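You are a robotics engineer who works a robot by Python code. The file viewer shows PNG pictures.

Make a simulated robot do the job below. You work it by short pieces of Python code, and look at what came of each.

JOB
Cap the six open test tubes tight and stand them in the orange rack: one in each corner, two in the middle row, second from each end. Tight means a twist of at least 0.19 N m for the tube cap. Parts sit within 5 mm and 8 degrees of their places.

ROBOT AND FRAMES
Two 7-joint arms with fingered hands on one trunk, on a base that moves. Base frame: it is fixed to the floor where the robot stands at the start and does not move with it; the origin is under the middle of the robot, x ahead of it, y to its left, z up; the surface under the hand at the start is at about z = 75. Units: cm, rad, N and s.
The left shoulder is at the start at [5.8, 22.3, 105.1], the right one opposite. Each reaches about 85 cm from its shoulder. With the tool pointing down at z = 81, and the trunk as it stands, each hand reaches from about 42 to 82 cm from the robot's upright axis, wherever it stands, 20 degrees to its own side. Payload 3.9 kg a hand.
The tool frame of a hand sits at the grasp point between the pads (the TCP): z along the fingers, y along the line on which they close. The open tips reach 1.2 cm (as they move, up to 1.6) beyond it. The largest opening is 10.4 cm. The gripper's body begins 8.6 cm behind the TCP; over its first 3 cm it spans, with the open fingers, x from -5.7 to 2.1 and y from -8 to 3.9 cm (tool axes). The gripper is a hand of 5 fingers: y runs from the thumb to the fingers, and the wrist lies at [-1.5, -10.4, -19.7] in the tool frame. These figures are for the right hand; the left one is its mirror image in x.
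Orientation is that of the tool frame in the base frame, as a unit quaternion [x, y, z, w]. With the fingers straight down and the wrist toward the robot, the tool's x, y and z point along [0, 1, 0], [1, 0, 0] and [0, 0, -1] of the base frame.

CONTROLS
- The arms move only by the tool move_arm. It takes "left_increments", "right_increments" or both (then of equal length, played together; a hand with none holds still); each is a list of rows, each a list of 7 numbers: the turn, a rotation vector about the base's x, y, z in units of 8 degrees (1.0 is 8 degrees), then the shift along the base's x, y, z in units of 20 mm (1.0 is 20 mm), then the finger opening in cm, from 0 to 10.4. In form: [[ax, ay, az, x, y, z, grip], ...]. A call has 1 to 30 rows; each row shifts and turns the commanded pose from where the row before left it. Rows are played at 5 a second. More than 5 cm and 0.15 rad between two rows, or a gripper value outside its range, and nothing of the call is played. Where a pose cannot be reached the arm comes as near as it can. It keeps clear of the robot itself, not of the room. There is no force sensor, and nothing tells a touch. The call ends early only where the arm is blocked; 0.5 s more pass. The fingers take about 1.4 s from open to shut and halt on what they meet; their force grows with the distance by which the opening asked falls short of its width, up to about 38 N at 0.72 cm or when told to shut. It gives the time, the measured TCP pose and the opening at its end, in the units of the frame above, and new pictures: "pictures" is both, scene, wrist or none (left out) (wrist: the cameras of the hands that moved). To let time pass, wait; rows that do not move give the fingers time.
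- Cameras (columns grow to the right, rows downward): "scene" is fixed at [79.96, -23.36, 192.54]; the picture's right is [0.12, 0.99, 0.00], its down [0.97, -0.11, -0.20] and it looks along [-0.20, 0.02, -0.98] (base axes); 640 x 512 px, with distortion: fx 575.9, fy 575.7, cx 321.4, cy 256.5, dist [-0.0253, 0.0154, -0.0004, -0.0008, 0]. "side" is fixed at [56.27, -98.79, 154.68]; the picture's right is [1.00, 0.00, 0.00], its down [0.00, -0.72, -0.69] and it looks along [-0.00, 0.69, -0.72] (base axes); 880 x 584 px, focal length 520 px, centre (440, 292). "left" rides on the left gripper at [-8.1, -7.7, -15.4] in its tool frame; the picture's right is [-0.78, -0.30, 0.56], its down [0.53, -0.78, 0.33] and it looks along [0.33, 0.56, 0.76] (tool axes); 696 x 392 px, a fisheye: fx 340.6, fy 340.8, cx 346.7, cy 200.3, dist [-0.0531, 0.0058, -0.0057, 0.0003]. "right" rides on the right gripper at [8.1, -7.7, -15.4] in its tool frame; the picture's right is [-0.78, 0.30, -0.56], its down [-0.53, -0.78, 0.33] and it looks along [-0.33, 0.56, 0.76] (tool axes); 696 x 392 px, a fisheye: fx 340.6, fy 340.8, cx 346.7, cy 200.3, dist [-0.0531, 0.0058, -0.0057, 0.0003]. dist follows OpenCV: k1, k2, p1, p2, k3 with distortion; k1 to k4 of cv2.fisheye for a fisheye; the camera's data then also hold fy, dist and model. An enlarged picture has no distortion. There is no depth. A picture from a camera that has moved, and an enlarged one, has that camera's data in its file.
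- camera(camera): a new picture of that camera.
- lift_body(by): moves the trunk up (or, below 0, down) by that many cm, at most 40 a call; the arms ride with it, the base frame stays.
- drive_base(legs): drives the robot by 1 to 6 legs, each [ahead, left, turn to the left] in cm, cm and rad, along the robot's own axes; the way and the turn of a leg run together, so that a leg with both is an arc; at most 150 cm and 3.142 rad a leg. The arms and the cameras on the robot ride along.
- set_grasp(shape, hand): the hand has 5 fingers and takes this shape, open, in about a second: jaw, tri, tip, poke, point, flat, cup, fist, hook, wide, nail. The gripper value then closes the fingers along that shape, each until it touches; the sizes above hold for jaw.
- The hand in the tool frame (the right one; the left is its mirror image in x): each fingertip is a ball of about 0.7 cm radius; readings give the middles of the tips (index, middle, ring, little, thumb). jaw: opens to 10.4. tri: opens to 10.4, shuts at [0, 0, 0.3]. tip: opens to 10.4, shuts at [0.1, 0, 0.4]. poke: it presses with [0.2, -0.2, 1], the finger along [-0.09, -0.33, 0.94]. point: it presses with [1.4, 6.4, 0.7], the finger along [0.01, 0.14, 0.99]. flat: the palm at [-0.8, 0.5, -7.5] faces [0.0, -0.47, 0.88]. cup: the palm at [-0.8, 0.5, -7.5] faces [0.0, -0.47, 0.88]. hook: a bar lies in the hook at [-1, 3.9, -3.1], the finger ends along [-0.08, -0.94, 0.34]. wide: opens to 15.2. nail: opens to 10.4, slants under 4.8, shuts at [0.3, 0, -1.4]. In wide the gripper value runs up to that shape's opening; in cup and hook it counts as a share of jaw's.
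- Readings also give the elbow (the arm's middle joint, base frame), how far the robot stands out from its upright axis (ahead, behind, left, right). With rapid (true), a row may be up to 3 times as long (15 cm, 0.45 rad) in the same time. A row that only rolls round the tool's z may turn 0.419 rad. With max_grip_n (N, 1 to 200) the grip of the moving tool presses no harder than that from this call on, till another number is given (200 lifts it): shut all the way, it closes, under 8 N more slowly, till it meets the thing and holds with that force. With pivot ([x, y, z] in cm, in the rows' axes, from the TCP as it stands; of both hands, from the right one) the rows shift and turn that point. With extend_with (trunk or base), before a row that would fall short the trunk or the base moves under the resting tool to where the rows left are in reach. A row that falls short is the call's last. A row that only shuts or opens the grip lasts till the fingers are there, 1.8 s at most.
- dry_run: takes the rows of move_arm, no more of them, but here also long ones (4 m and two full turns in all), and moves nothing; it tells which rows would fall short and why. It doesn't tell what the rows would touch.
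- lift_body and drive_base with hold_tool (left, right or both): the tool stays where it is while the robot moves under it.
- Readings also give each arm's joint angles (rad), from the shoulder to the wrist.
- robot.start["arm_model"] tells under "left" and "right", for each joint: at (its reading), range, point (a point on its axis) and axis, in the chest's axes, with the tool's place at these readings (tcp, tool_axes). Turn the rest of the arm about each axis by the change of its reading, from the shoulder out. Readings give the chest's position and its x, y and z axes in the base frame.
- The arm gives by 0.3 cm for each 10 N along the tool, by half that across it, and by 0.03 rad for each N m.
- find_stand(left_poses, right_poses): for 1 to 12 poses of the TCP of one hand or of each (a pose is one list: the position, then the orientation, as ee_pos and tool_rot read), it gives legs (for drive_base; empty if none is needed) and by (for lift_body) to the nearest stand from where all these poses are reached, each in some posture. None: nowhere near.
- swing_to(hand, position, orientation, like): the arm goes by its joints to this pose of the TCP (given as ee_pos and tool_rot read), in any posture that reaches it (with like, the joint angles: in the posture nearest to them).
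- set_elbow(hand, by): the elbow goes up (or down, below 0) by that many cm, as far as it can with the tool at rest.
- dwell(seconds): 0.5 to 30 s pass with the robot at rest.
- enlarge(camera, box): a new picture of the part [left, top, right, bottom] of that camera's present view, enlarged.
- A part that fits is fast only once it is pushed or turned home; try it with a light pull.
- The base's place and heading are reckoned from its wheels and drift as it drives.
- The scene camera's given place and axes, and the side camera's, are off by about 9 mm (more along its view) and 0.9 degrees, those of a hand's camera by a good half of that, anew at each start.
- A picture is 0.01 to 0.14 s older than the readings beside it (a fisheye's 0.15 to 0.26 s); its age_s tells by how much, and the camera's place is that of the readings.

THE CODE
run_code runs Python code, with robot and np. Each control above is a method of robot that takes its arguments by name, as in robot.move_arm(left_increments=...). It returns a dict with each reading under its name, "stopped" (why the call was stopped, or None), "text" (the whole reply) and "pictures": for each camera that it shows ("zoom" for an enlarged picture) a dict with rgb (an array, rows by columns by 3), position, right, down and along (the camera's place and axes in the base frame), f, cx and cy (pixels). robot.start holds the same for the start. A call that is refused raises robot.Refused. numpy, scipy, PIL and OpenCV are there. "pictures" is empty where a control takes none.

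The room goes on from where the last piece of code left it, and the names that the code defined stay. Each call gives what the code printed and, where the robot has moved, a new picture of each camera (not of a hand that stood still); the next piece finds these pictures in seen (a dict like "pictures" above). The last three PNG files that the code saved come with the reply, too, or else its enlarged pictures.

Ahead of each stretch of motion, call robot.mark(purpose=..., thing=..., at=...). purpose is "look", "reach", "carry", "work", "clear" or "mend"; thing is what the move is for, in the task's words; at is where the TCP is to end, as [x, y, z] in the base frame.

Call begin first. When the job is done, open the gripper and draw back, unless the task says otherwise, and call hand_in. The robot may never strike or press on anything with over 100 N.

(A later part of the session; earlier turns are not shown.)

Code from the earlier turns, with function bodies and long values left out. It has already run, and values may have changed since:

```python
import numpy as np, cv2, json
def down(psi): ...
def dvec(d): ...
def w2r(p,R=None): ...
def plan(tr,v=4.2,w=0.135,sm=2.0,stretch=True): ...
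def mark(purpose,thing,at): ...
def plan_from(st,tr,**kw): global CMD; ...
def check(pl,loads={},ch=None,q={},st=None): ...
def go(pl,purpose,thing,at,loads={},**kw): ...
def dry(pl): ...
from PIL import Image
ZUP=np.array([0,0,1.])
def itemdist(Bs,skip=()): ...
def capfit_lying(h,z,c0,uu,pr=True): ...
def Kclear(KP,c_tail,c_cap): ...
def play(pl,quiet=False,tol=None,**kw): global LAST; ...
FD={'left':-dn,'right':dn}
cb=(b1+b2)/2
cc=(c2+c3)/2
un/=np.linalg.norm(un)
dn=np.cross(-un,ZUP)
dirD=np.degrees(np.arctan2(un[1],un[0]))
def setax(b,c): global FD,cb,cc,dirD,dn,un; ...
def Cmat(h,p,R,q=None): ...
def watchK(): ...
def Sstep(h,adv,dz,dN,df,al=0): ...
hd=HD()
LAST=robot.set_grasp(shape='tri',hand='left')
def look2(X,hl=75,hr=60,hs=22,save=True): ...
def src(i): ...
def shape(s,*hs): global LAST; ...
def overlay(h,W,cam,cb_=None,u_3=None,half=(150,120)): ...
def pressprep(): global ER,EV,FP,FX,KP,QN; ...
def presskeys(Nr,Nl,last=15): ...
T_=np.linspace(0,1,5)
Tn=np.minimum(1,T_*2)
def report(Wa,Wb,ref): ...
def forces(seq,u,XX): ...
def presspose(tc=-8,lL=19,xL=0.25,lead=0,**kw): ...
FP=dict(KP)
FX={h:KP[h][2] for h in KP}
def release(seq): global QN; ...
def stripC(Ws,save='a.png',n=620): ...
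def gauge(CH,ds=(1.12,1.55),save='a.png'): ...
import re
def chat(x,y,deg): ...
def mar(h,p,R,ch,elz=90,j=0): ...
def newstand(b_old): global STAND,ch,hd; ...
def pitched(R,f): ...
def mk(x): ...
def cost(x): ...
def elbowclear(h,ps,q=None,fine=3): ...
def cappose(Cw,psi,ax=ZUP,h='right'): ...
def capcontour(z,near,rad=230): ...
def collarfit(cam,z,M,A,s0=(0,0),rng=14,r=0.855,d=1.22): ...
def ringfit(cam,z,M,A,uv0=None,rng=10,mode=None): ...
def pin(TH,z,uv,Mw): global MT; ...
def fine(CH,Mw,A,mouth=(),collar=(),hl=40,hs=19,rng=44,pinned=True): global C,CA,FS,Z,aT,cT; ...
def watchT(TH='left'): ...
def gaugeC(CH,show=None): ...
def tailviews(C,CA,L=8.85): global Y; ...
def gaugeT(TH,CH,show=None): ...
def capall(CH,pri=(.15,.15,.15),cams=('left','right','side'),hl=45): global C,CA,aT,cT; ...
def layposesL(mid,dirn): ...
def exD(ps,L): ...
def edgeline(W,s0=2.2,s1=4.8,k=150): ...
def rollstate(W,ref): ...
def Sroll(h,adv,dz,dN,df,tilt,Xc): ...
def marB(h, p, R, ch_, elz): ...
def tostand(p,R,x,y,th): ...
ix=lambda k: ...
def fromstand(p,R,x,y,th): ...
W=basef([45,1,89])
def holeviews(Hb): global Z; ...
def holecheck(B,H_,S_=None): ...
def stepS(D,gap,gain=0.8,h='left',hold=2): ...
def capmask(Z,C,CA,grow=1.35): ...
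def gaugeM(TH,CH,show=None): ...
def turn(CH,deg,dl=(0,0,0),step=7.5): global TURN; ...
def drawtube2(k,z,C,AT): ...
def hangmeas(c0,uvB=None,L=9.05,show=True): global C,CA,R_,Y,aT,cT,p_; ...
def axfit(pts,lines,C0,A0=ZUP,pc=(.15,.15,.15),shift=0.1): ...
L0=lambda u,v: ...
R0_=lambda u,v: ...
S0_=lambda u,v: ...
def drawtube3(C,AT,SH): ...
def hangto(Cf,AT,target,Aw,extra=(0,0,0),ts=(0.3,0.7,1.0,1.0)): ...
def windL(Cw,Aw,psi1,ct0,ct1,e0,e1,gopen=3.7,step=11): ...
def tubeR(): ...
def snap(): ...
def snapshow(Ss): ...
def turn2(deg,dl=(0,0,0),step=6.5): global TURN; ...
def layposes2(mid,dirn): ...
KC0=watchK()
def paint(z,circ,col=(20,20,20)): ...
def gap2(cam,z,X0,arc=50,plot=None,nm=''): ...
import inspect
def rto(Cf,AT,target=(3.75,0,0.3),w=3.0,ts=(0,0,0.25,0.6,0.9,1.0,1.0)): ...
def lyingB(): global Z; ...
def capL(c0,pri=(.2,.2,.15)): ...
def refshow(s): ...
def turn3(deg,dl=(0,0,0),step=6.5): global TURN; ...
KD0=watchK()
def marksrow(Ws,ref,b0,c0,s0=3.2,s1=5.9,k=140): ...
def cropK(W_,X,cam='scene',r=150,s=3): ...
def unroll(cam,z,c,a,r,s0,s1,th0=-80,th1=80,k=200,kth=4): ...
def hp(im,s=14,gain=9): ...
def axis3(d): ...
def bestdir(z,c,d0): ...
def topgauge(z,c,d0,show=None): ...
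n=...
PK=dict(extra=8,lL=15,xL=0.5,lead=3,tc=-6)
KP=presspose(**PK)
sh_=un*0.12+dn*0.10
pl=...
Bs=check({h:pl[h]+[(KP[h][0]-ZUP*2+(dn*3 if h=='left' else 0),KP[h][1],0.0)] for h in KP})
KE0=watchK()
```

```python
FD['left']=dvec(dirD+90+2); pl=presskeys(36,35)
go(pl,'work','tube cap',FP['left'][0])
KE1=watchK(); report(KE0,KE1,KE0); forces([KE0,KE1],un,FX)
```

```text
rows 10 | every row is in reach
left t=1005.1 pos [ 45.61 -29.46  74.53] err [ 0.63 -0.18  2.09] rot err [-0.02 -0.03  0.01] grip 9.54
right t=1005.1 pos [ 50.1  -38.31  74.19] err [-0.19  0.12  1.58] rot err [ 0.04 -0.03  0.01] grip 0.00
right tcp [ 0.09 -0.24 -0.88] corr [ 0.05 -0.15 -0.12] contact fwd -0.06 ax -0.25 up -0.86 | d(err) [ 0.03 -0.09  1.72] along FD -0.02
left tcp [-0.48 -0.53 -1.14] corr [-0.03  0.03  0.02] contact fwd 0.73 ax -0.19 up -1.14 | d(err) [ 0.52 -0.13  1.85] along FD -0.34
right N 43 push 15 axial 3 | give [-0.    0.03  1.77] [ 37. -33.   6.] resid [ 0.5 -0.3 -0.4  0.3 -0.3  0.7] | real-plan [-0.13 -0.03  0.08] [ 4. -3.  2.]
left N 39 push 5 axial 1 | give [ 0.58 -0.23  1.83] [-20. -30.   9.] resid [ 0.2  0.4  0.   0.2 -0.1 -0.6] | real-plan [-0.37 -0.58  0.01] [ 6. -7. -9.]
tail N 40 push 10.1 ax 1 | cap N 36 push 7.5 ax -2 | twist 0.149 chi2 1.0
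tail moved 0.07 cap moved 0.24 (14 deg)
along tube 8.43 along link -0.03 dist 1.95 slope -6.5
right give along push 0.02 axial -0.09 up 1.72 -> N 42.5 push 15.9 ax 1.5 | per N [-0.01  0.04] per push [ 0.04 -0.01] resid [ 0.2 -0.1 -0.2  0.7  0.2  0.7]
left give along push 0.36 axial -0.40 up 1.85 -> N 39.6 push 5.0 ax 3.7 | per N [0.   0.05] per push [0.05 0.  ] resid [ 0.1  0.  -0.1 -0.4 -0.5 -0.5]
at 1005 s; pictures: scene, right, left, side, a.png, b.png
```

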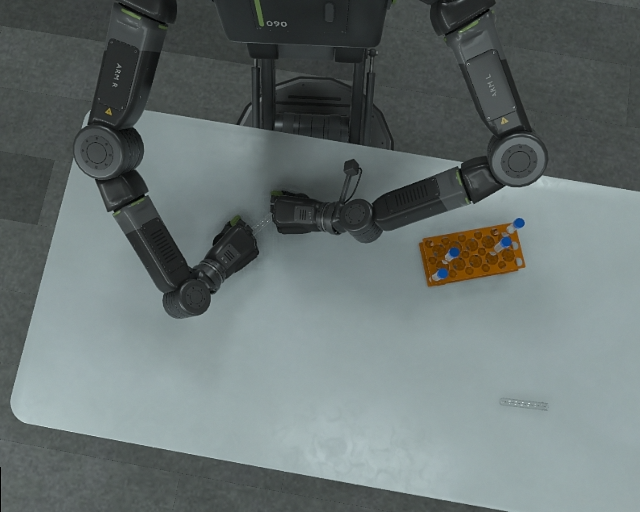

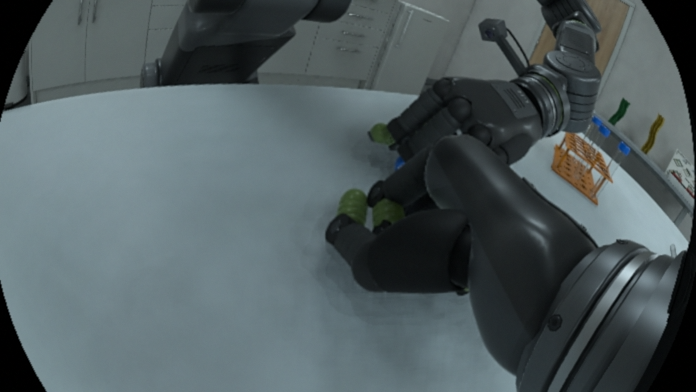

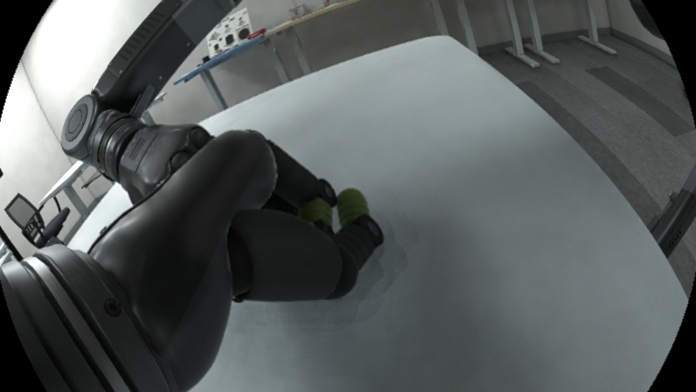

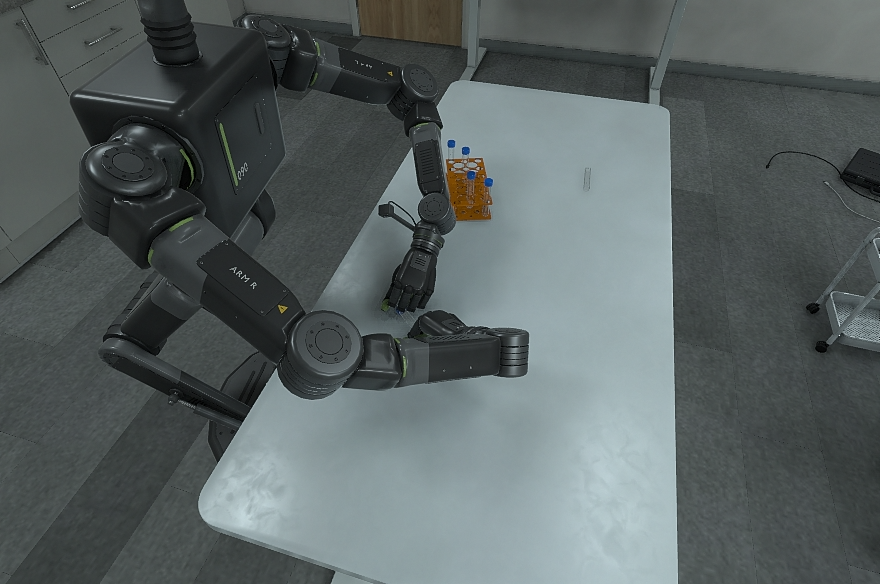

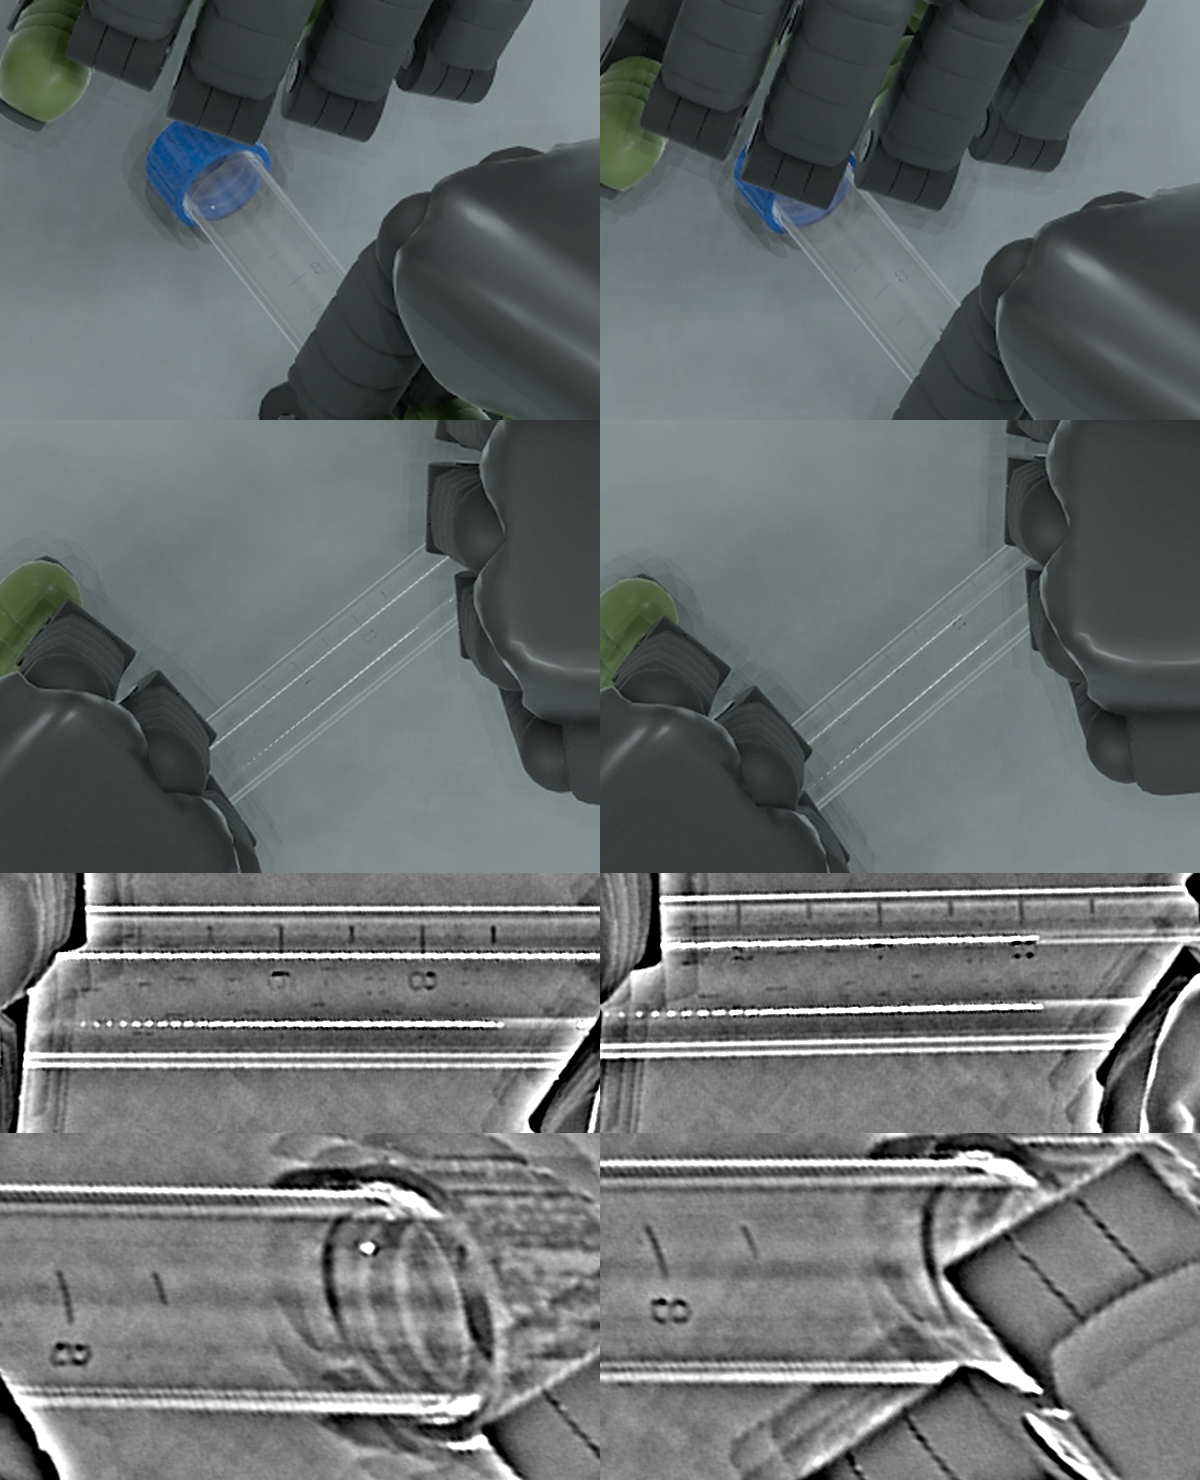

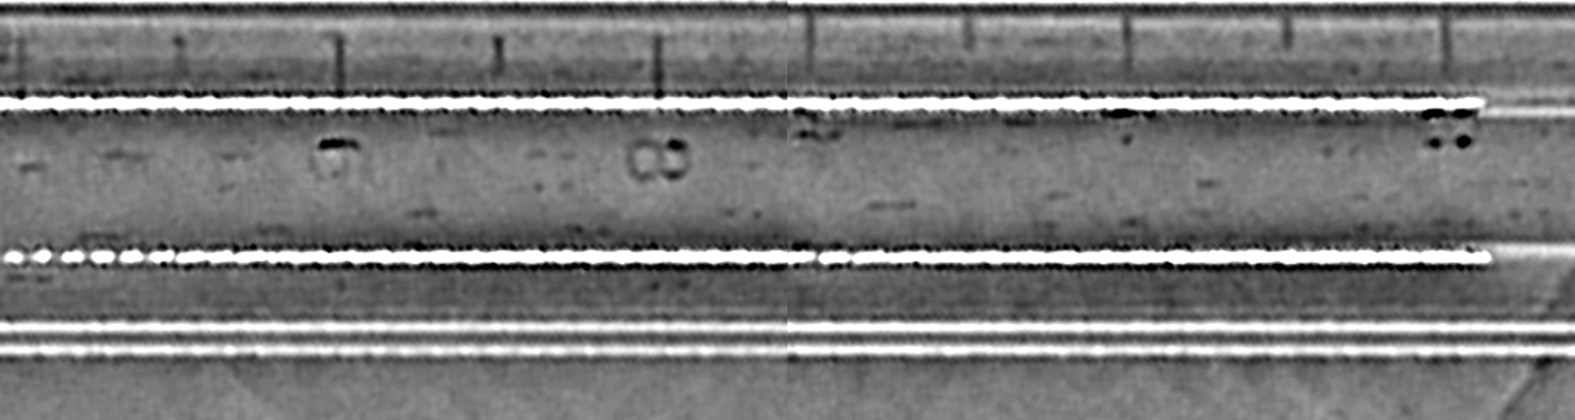

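```python
FD['left']=dvec(dirD+90+3.5)
pl={'left':[Sstep('left',0.62*t,0.0*t,0*n,6*t) for t,n in zip(T_,Tn)],'right':[Sstep('right',0.03*t,0.06*n,1.3*n,1.5*t) for t,n in zip(T_,Tn)]}
mark('work','tube cap',FP['left'][0]); play(pl)
KE2=watchK(); report(KE1,KE2,KE0); forces([KE0,KE1,KE2],un,FX)
```

```text
left t=1006.7 pos [ 45.1  -29.51  74.48] err [0.62 0.15 2.04] rot err [-0.02 -0.03  0.02] grip 9.54
right t=1006.7 pos [ 50.3  -38.37  74.  ] err [-0.01  0.04  1.45] rot err [ 0.04 -0.03  0.01] grip 0.00
right tcp [ 0.08  0.07 -0.05] corr [-0.12  0.13  0.14] contact fwd 0.09 ax -0.00 up -0.04 | d(err) [0.05 0.05 0.01] along FD 0.07
left tcp [-0.38 -0.16 -0.  ] corr [ 0.13 -0.11  0.05] contact fwd 0.40 ax 0.08 up 0.00 | d(err) [ 0.11  0.21 -0.  ] along FD -0.22
right N 42 push 12 axial -1 | give [ 0.17 -0.04  1.64] [ 42. -37.   3.] resid [ 0.1 -0.3  0.7 -0.6  1.   0.5] | real-plan [ 0.07 -0.09 -0.11] [ 9. -6. -2.]
left N 38 push 11 axial 9 | give [0.56 0.09 1.78] [-22. -30.  21.] resid [ 0.5  0.4 -0.5 -0.3 -0.9 -1. ] | real-plan [-0.88 -0.63 -0.04] [ 7. -8. -5.]
tail N 40 push 12.5 ax -3 | cap N 35 push 10.2 ax 4 | twist 0.193 chi2 9.2
tail moved -0.14 cap moved 0.55 (32 deg)
along tube 8.83 along link -0.21 dist 1.88 slope -6.1
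right give along push -0.05 axial -0.08 up 1.73 -> N 42.5 push 14.1 ax 1.5 | per N [-0.01  0.04] per push [ 0.04 -0.01] resid [ 0.2 -0.2  0.1  0.2  1.   1.2]
left give along push 0.57 axial -0.29 up 1.85 -> N 40.3 push 10.0 ax 8.5 | per N [0.   0.05] per push [0.05 0.  ] resid [ 0.2  0.1 -0.3 -0.6 -1.5 -1. ]
at 1007 s; pictures: scene, left, side, a.png, b.png
```

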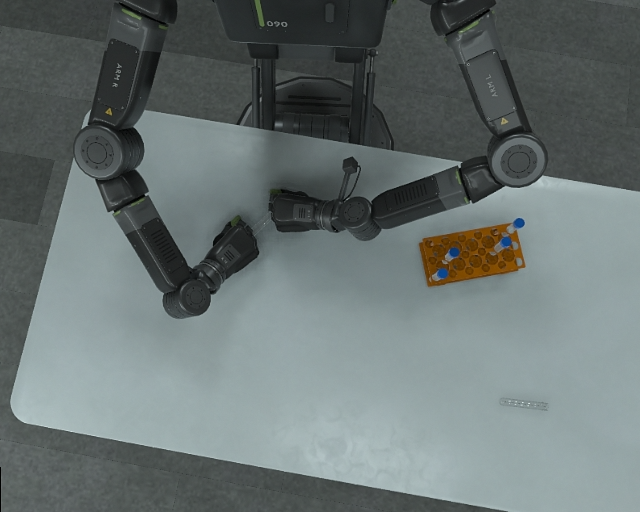

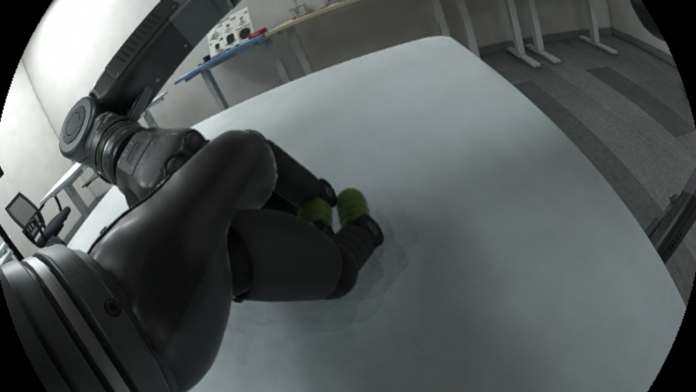

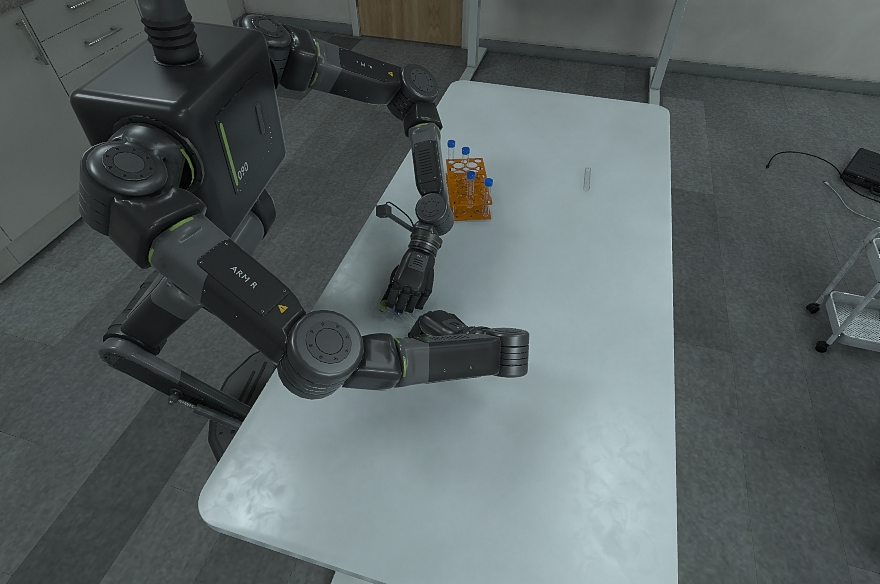

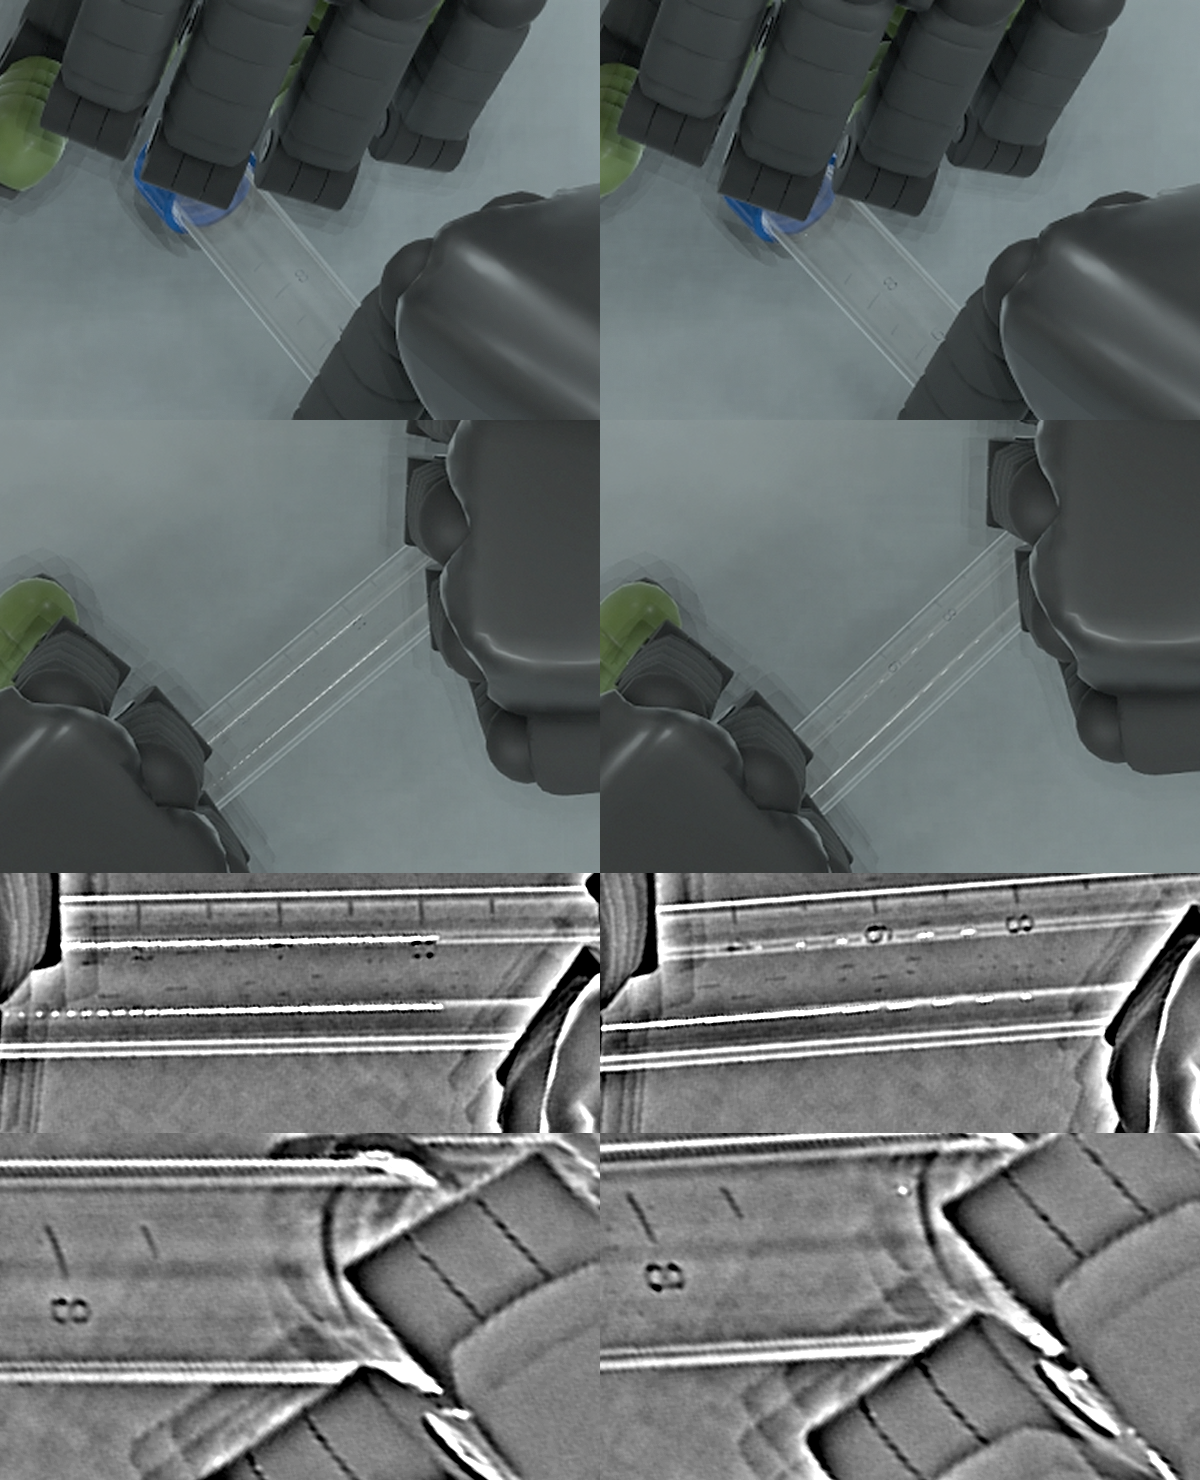

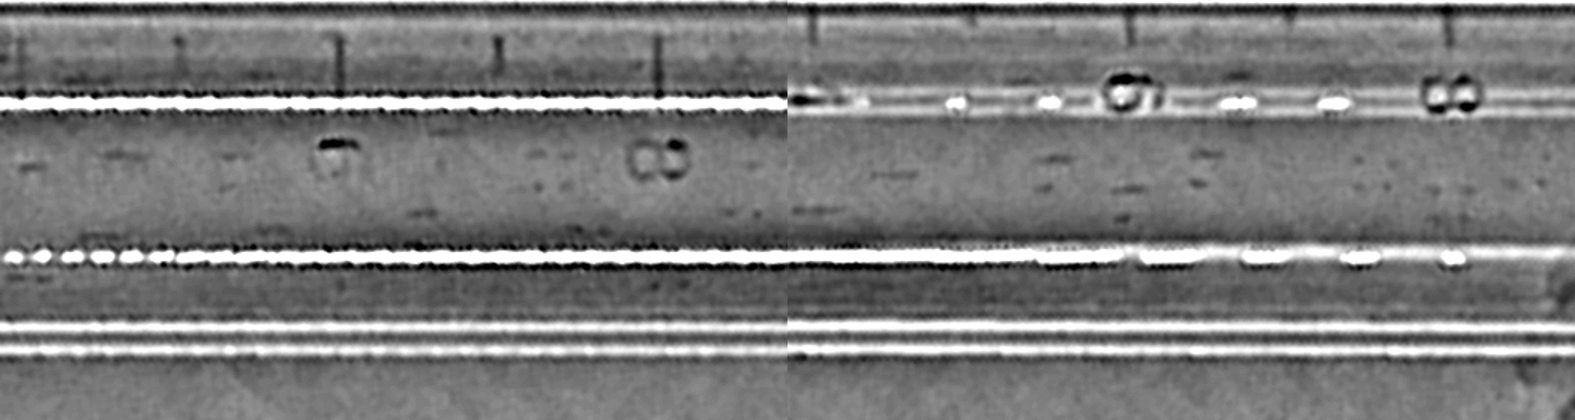

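```python
FD['left']=dvec(dirD+90+5.5); Xtop=w2r(cb+un*8.65+dn*0.6+ZUP*1.15)
pl={'left':[Sroll('left',0.5*t,0.06*n,1.2*n,4*t,2.5*t,Xtop) for t,n in zip(T_,Tn)],'right':[Sstep('right',0.0*t,0.14*n,3.0*n,1.0*t) for t,n in zip(T_,Tn)]}
mark('work','tube cap',FP['left'][0]); play(pl)
KE3=watchK(); report(KE2,KE3,KE0); forces([KE0,KE1,KE2,KE3],un,FX)
```

```text
left t=1008.0 pos [ 44.82 -29.97  74.52] err [ 0.64 -0.06  2.21] rot err [-0.02 -0.03  0.01] grip 9.54
right t=1008.0 pos [ 50.36 -38.37  73.97] err [0.05 0.04 1.56] rot err [ 0.05 -0.03  0.01] grip 0.00
right tcp [0.18 0.05 0.07] corr [0.12 0.05 0.1 ] contact fwd 0.18 ax -0.04 up 0.06 | d(err) [0.18 0.05 0.21] along FD 0.18
left tcp [-0.36 -0.33 -0.08] corr [-0.08  0.13 -0.12] contact fwd 0.63 ax -0.13 up 0.00 | d(err) [-0.05 -0.08  0.04] along FD 0.09
right N 44 push 13 axial 0 | give [ 0.23 -0.04  1.75] [ 45. -36.   8.] resid [-0.3  0.1  0.7 -0.7  0.5 -0.2] | real-plan [ 0.13 -0.09 -0.14] [ 9. -2.  3.]
left N 39 push 8 axial 4 | give [ 0.59 -0.12  1.94] [-21. -28.  12.] resid [ 0.3  0.4 -0.9  1.2 -2.2 -0.2] | real-plan [-1.16 -1.09 -0.  ] [ 38. -39. -17.]
tail N 42 push 10.7 ax -2 | cap N 36 push 8.5 ax -1 | twist 0.163 chi2 13.2
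tail moved -0.28 cap moved 0.97 (57 deg)
along tube 8.77 along link -0.42 dist 1.98 slope -3.1
right give along push -0.22 axial -0.13 up 1.94 -> N 46.2 push 11.0 ax 0.6 | per N [-0.01  0.04] per push [ 0.04 -0.01] resid [ 0.  -0.   0.   0.3  0.5  0.2]
left give along push 0.48 axial -0.32 up 1.89 -> N 41.2 push 7.9 ax 7.7 | per N [0.   0.05] per push [0.05 0.  ] resid [ 0.1 -0.1 -0.6  0.3 -2.7  0.1]
at 1008 s; pictures: scene, left, side, a.png, b.png
```

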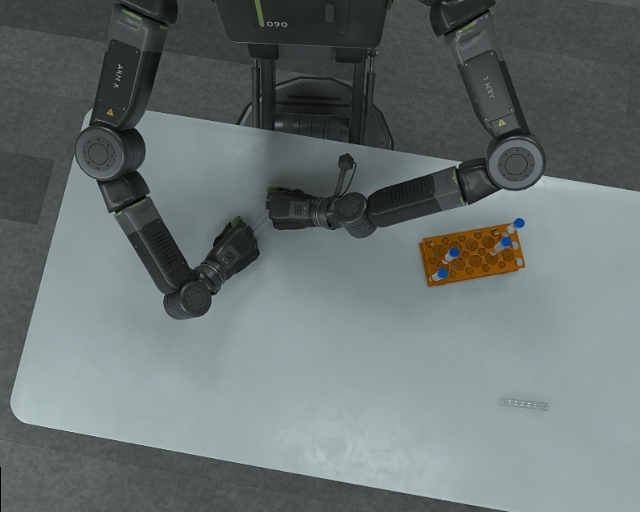

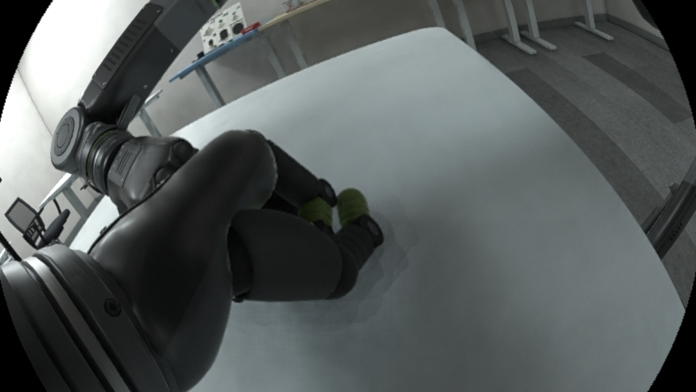

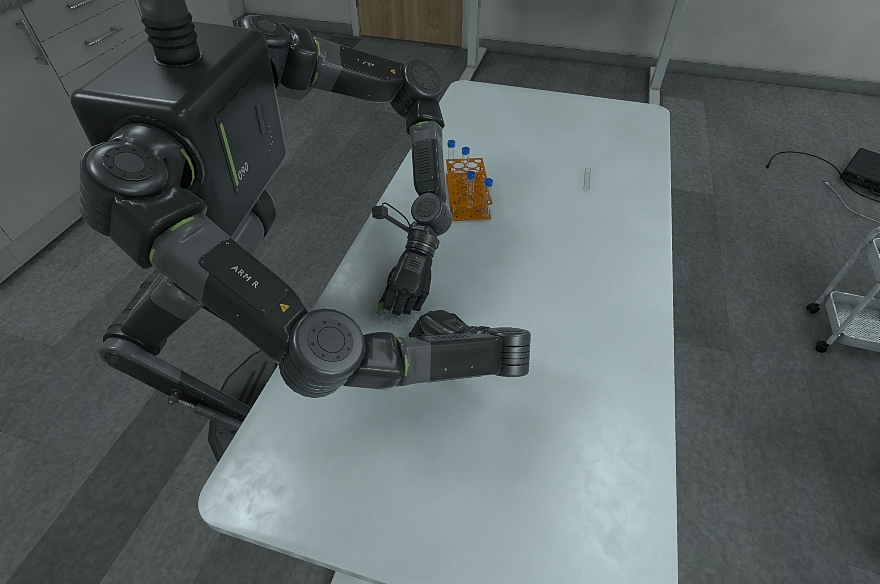

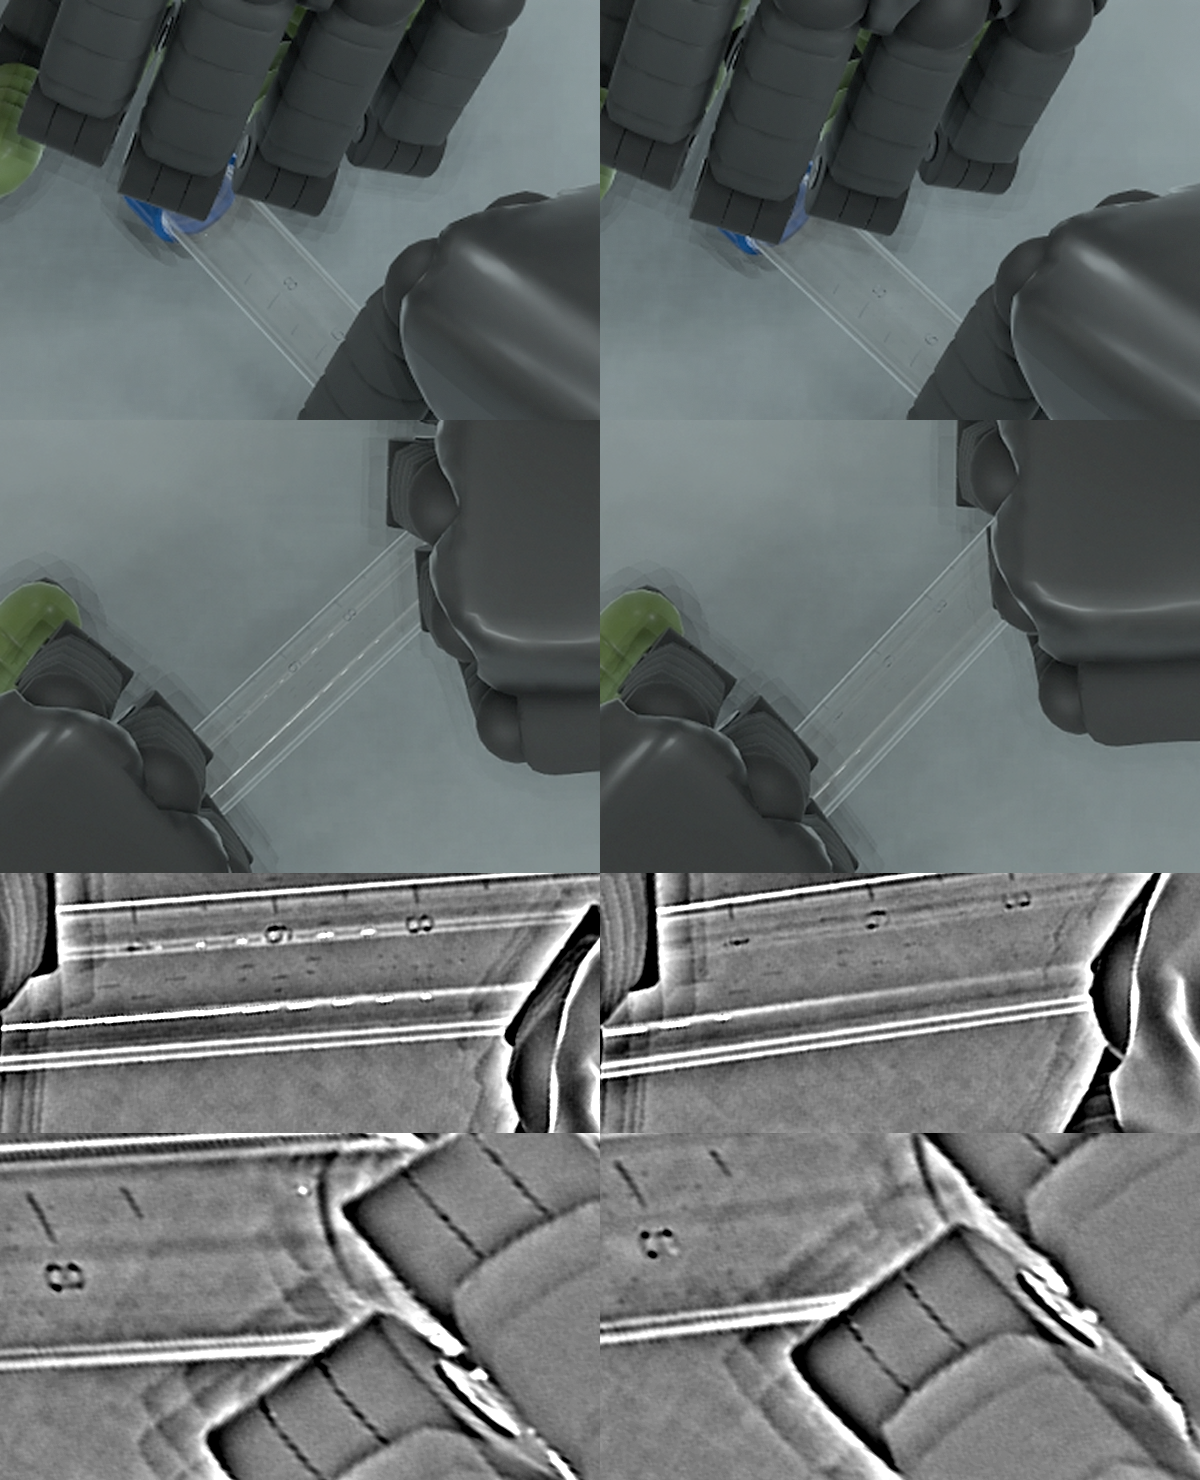

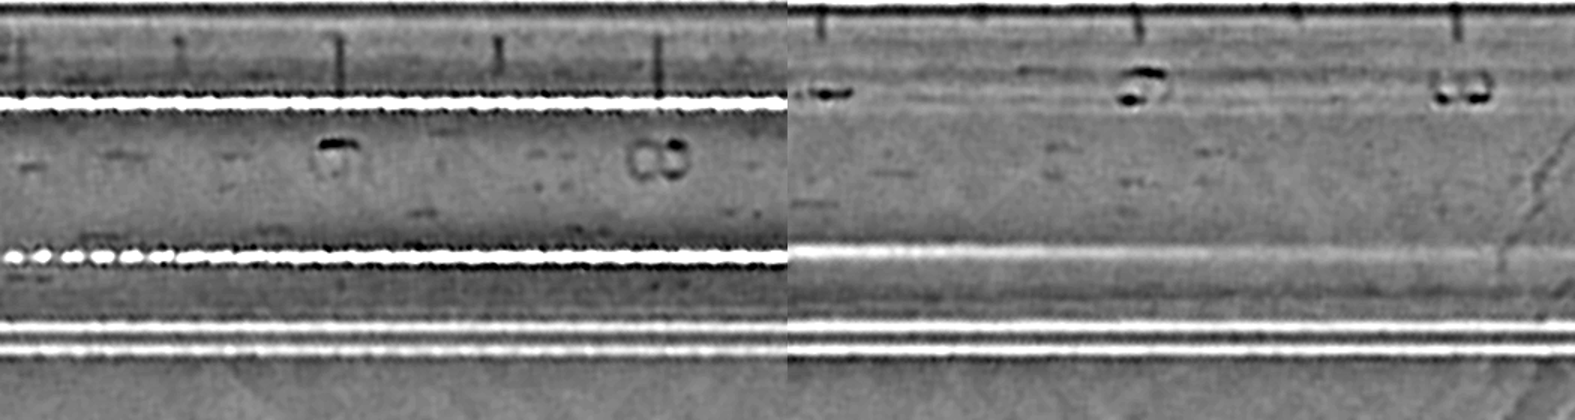

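```python
FD['left']=dvec(dirD+90+9); Xtop=w2r(cb+un*8.75+dn*1.05+ZUP*1.15); T4=np.array([0,0.25,0.62,1.0]); N4=np.array([0,0.7,1,1.])
pl={'left':[Sroll('left',0.55*t,0.08*n,1.6*n,4*t,1.5*t,Xtop) for t,n in zip(T4,N4)],'right':[Sstep('right',0.1*t,0.0*n,0*n,2.0*t) for t,n in zip(T4,N4)]}
mark('work','tube cap',FP['left'][0]); play(pl)
KE4=watchK(); report(KE3,KE4,KE0); forces([KE0,KE1,KE2,KE3,KE4],un,FX)
```

```text
left t=1009.0 pos [ 44.58 -30.23  74.44] err [0.76 0.01 2.24] rot err [-0.02 -0.03  0.01] grip 9.54
right t=1009.0 pos [ 50.32 -38.36  73.99] err [-0.08 -0.    1.58] rot err [ 0.05 -0.03  0.01] grip 0.00
right tcp [-0.04  0.01  0.03] corr [0.   0.   0.01] contact fwd -0.03 ax 0.03 up 0.03 | d(err) [-0.12 -0.04  0.03] along FD -0.13
left tcp [-0.21 -0.29 -0.07] corr [ 0.03 -0.03  0.01] contact fwd 0.42 ax -0.15 up -0.01 | d(err) [0.15 0.05 0.05] along FD -0.14
right N 46 push 16 axial 1 | give [ 0.11 -0.09  1.77] [ 47. -35.  10.] resid [-0.3  0.   0.6 -1.   0.1 -0.1] | real-plan [ 0.09 -0.08 -0.12] [11. -2.  4.]
left N 38 push 11 axial 3 | give [ 0.7  -0.04  1.98] [-23. -25.  13.] resid [ 0.4  0.2 -1.4  1.9 -3.   0.2] | real-plan [-1.4  -1.35 -0.08] [ 58. -55. -20.]
tail N 43 push 14.4 ax -1 | cap N 35 push 11.4 ax -2 | twist 0.219 chi2 21.1
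tail moved -0.25 cap moved 1.14 (67 deg)
along tube 8.89 along link -0.70 dist 1.93 slope -1.4
right give along push -0.10 axial -0.10 up 1.96 -> N 47.9 push 14.8 ax 1.8 | per N [-0.01  0.04] per push [ 0.04 -0.01] resid [ 0.1 -0.1 -0.   0.2  0.2  0.3]
left give along push 0.63 axial -0.37 up 1.94 -> N 42.0 push 10.8 ax 7.9 | per N [0.   0.05] per push [0.05 0.  ] resid [ 0.2 -0.2 -0.9  0.7 -3.6  0.5]
at 1009 s; pictures: scene, left, side, a.png, b.png
```

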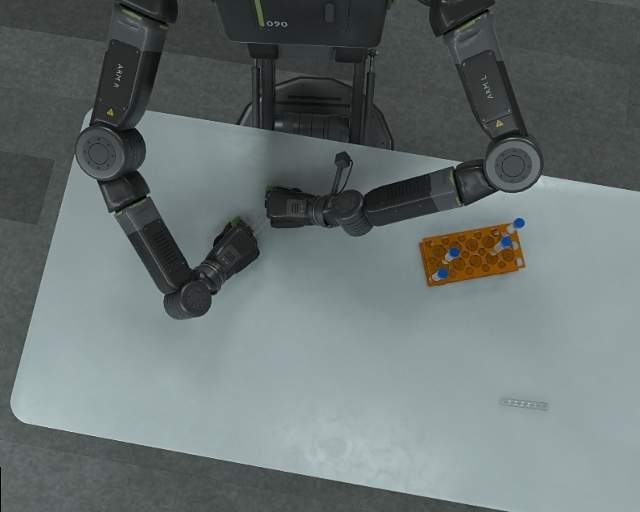

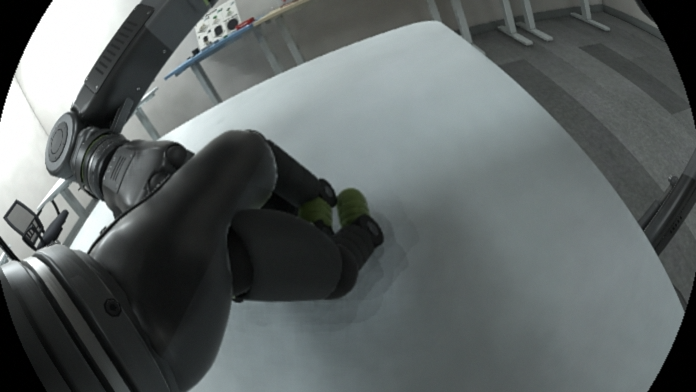

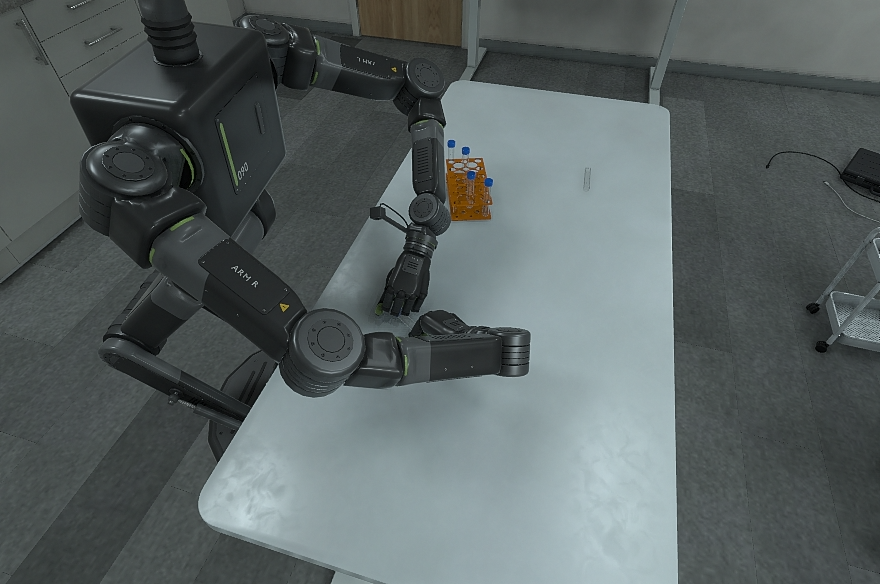

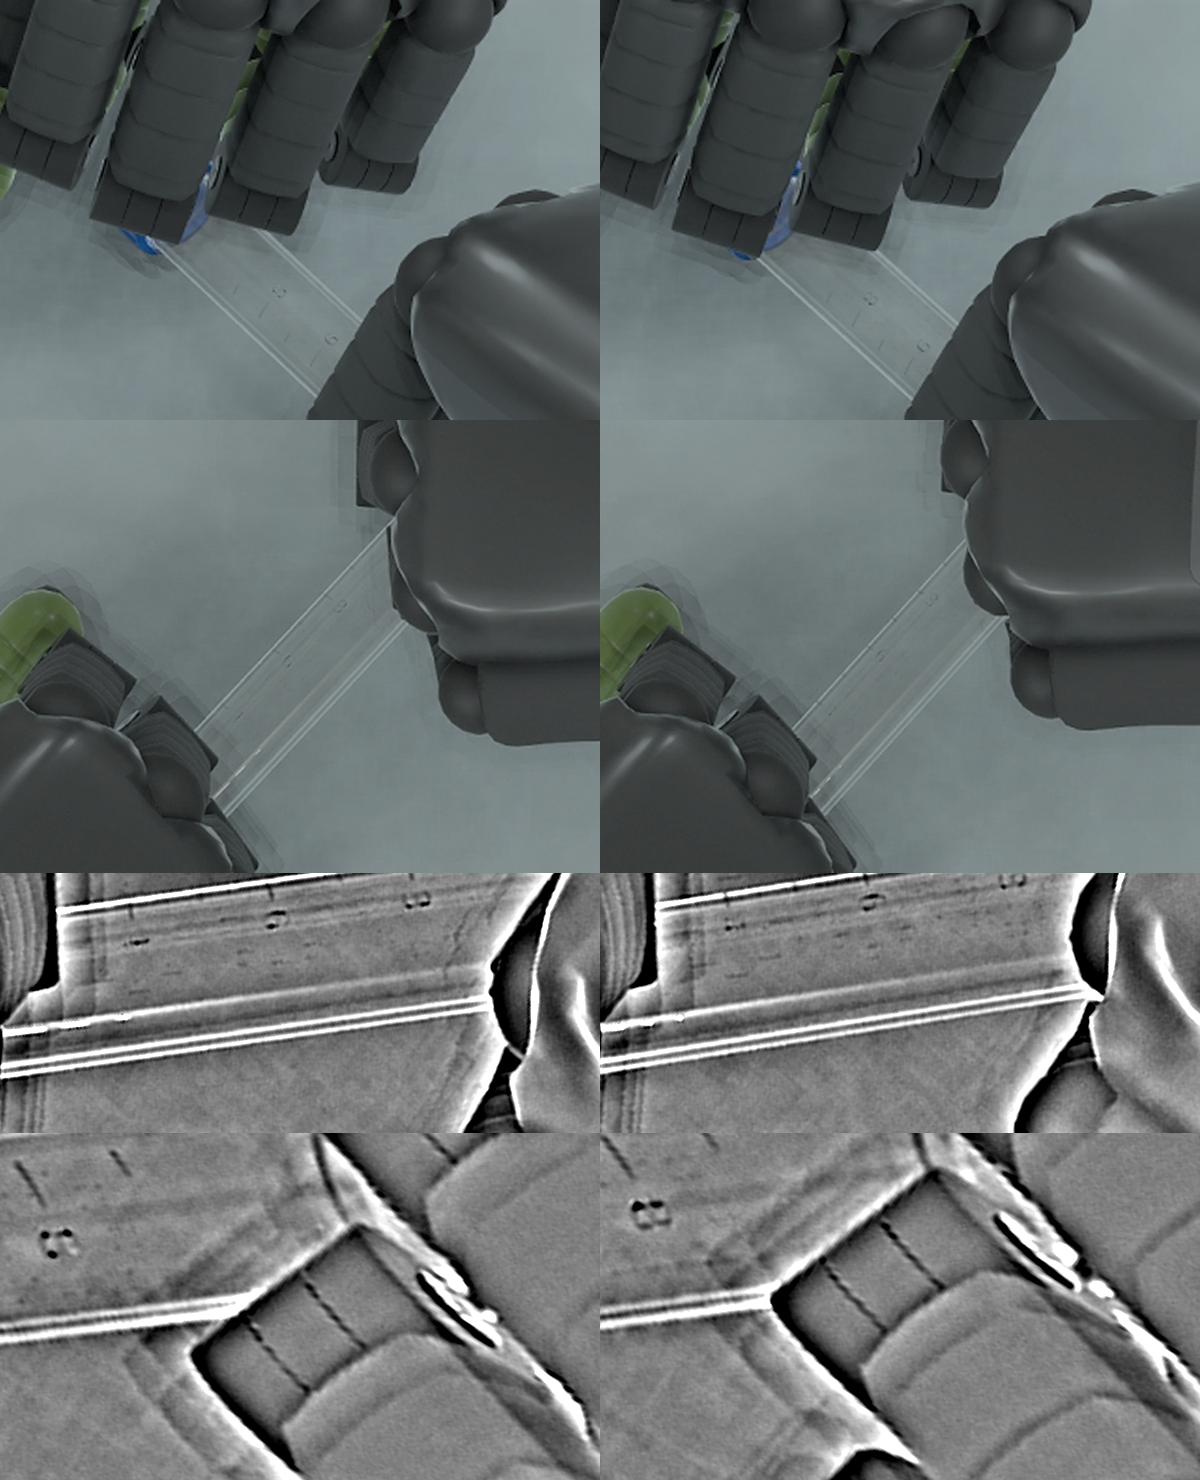

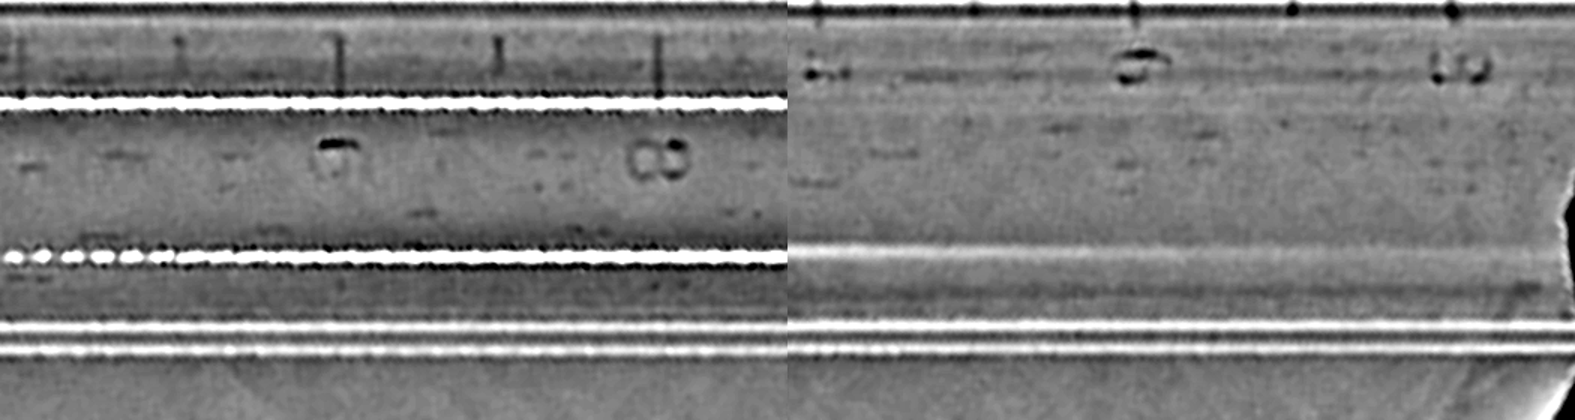

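```python
tm,cm=rollstate(KE4,KE0); FD['left']=dvec(dirD+90+9); p1=release(None); cb0,cc0=cb.copy(),cc.copy(); setax(cb+dn*(tm+0.1),cc+dn*(cm-0.03))
gp=cb+un*4.8; RR=down(dirD-90); hov=np.r_[w2r(gp)[:2],81.5]; RL=down(hd-95); wait=W+dvec(hd+90)*9+ZUP*9
st={h:p1[h][-1][:2] for h in p1}
p2=plan_from(st,{'right':[(st['right'][0]+ZUP*1.0,st['right'][1],0.0,1),(hov,RR,0.0)],'left':[(wait,RL,0.0)]},sm=2,stretch=False)
pl={h:p1[h]+p2[h][1:] for h in p1}; Bs=check(pl); itemdist(Bs)
```

```text
tail moved -0.25 cap moved 1.14 (67 deg)
tail [ 52.91 -36.6 ] cap [ 46.93 -29.96] len 8.94 dir 132.0
left: arm-table 6.6 hand-table -1.0 rack 8.6(row 1) joint margin 0.57(j5) maxdq 0.11 ikerr 0.000 end q [ 1.93  0.72 -1.88  1.67  2.29 -1.01 -0.93] elbow [ 49.  18. 121.]
right: arm-table 5.5 hand-table -0.7 rack 29.8(row 22) joint margin 0.21(j6) maxdq 0.32 ikerr 0.000 end q [ 1.14  0.86 -1.5   2.24  0.79 -0.97  0.6 ] elbow [ 31. -69. 103.]
left-right clearance [ 3.6  3.7  3.6  3.6  3.7  3.8  3.7  3.6  3.8  4.5  5.4  7.1  9.3 11.9 14.7 17.  17.7 17.2 16.6 16.  15.5 15.3 15.3]
left to loose parts 40.3 (row 1)
right to loose parts 55.8 (row 0)
at 1009 s; pictures: b.png
```

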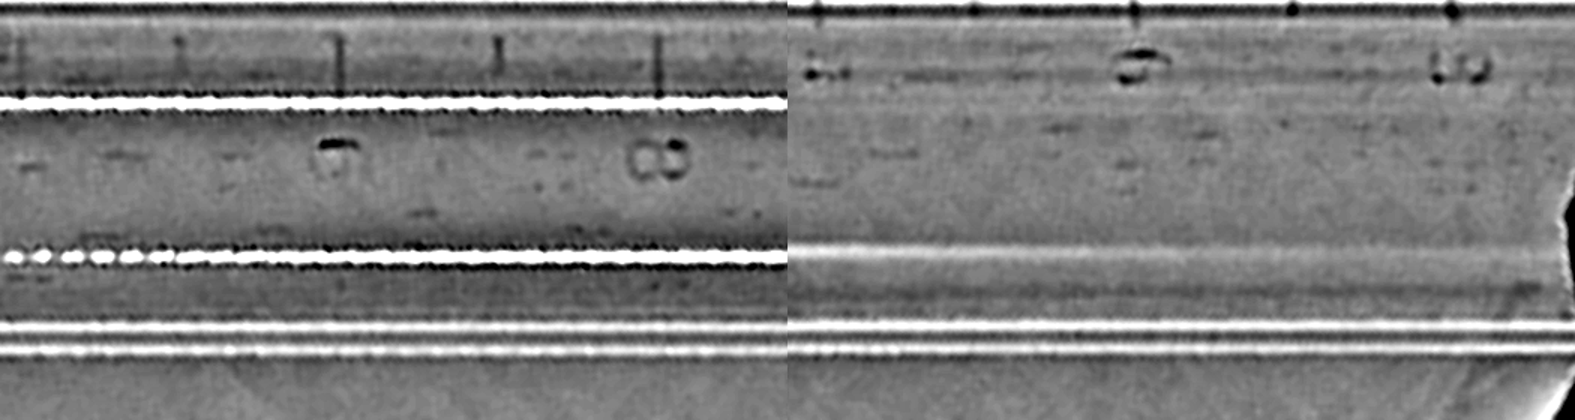

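```python
go(pl,'clear','test tube',hov)
mark('reach','test tube',hov); shape('tri','right','left')
Z=look2((cb+cc)/2,hl=50,hr=75,hs=20); print(LAST['right_joint angles'],LAST['left_joint angles'])
c1,a1,_=capfit_lying('right',Z['right'],cc,un); c2,a2,_=capfit_lying('scene',Z['scene'],cc,un); c3,a3,_=capfit_lying('side',Z['side'],cc,un)
```

```text
rows 22 | every row is in reach
left t=1013.7 pos [ 61.63 -17.38  98.4 ] err [0.03 0.02 0.4 ] rot err [ 0.  0. -0.] grip 9.54
right t=1013.7 pos [ 49.48 -32.95  81.31] err [ 0.04 -0.04 -0.19] rot err [0.01 0.   0.  ] grip 0.00
[1.168, 0.867, -1.536, 2.271, 0.766, -0.967, 0.635] [1.981, 0.733, -1.904, 1.709, 2.311, -0.993, -0.92]
right cap [ 47.14 -30.04  75.99] dir 132.3 cost 16.1
scene cap [ 46.9  -29.9   75.99] dir 132.6 cost 0.2
side cap [ 46.87 -29.88  75.99] dir 133.9 cost 9.0
at 1016 s; pictures: scene, right, left, side, a.png, b.png
```

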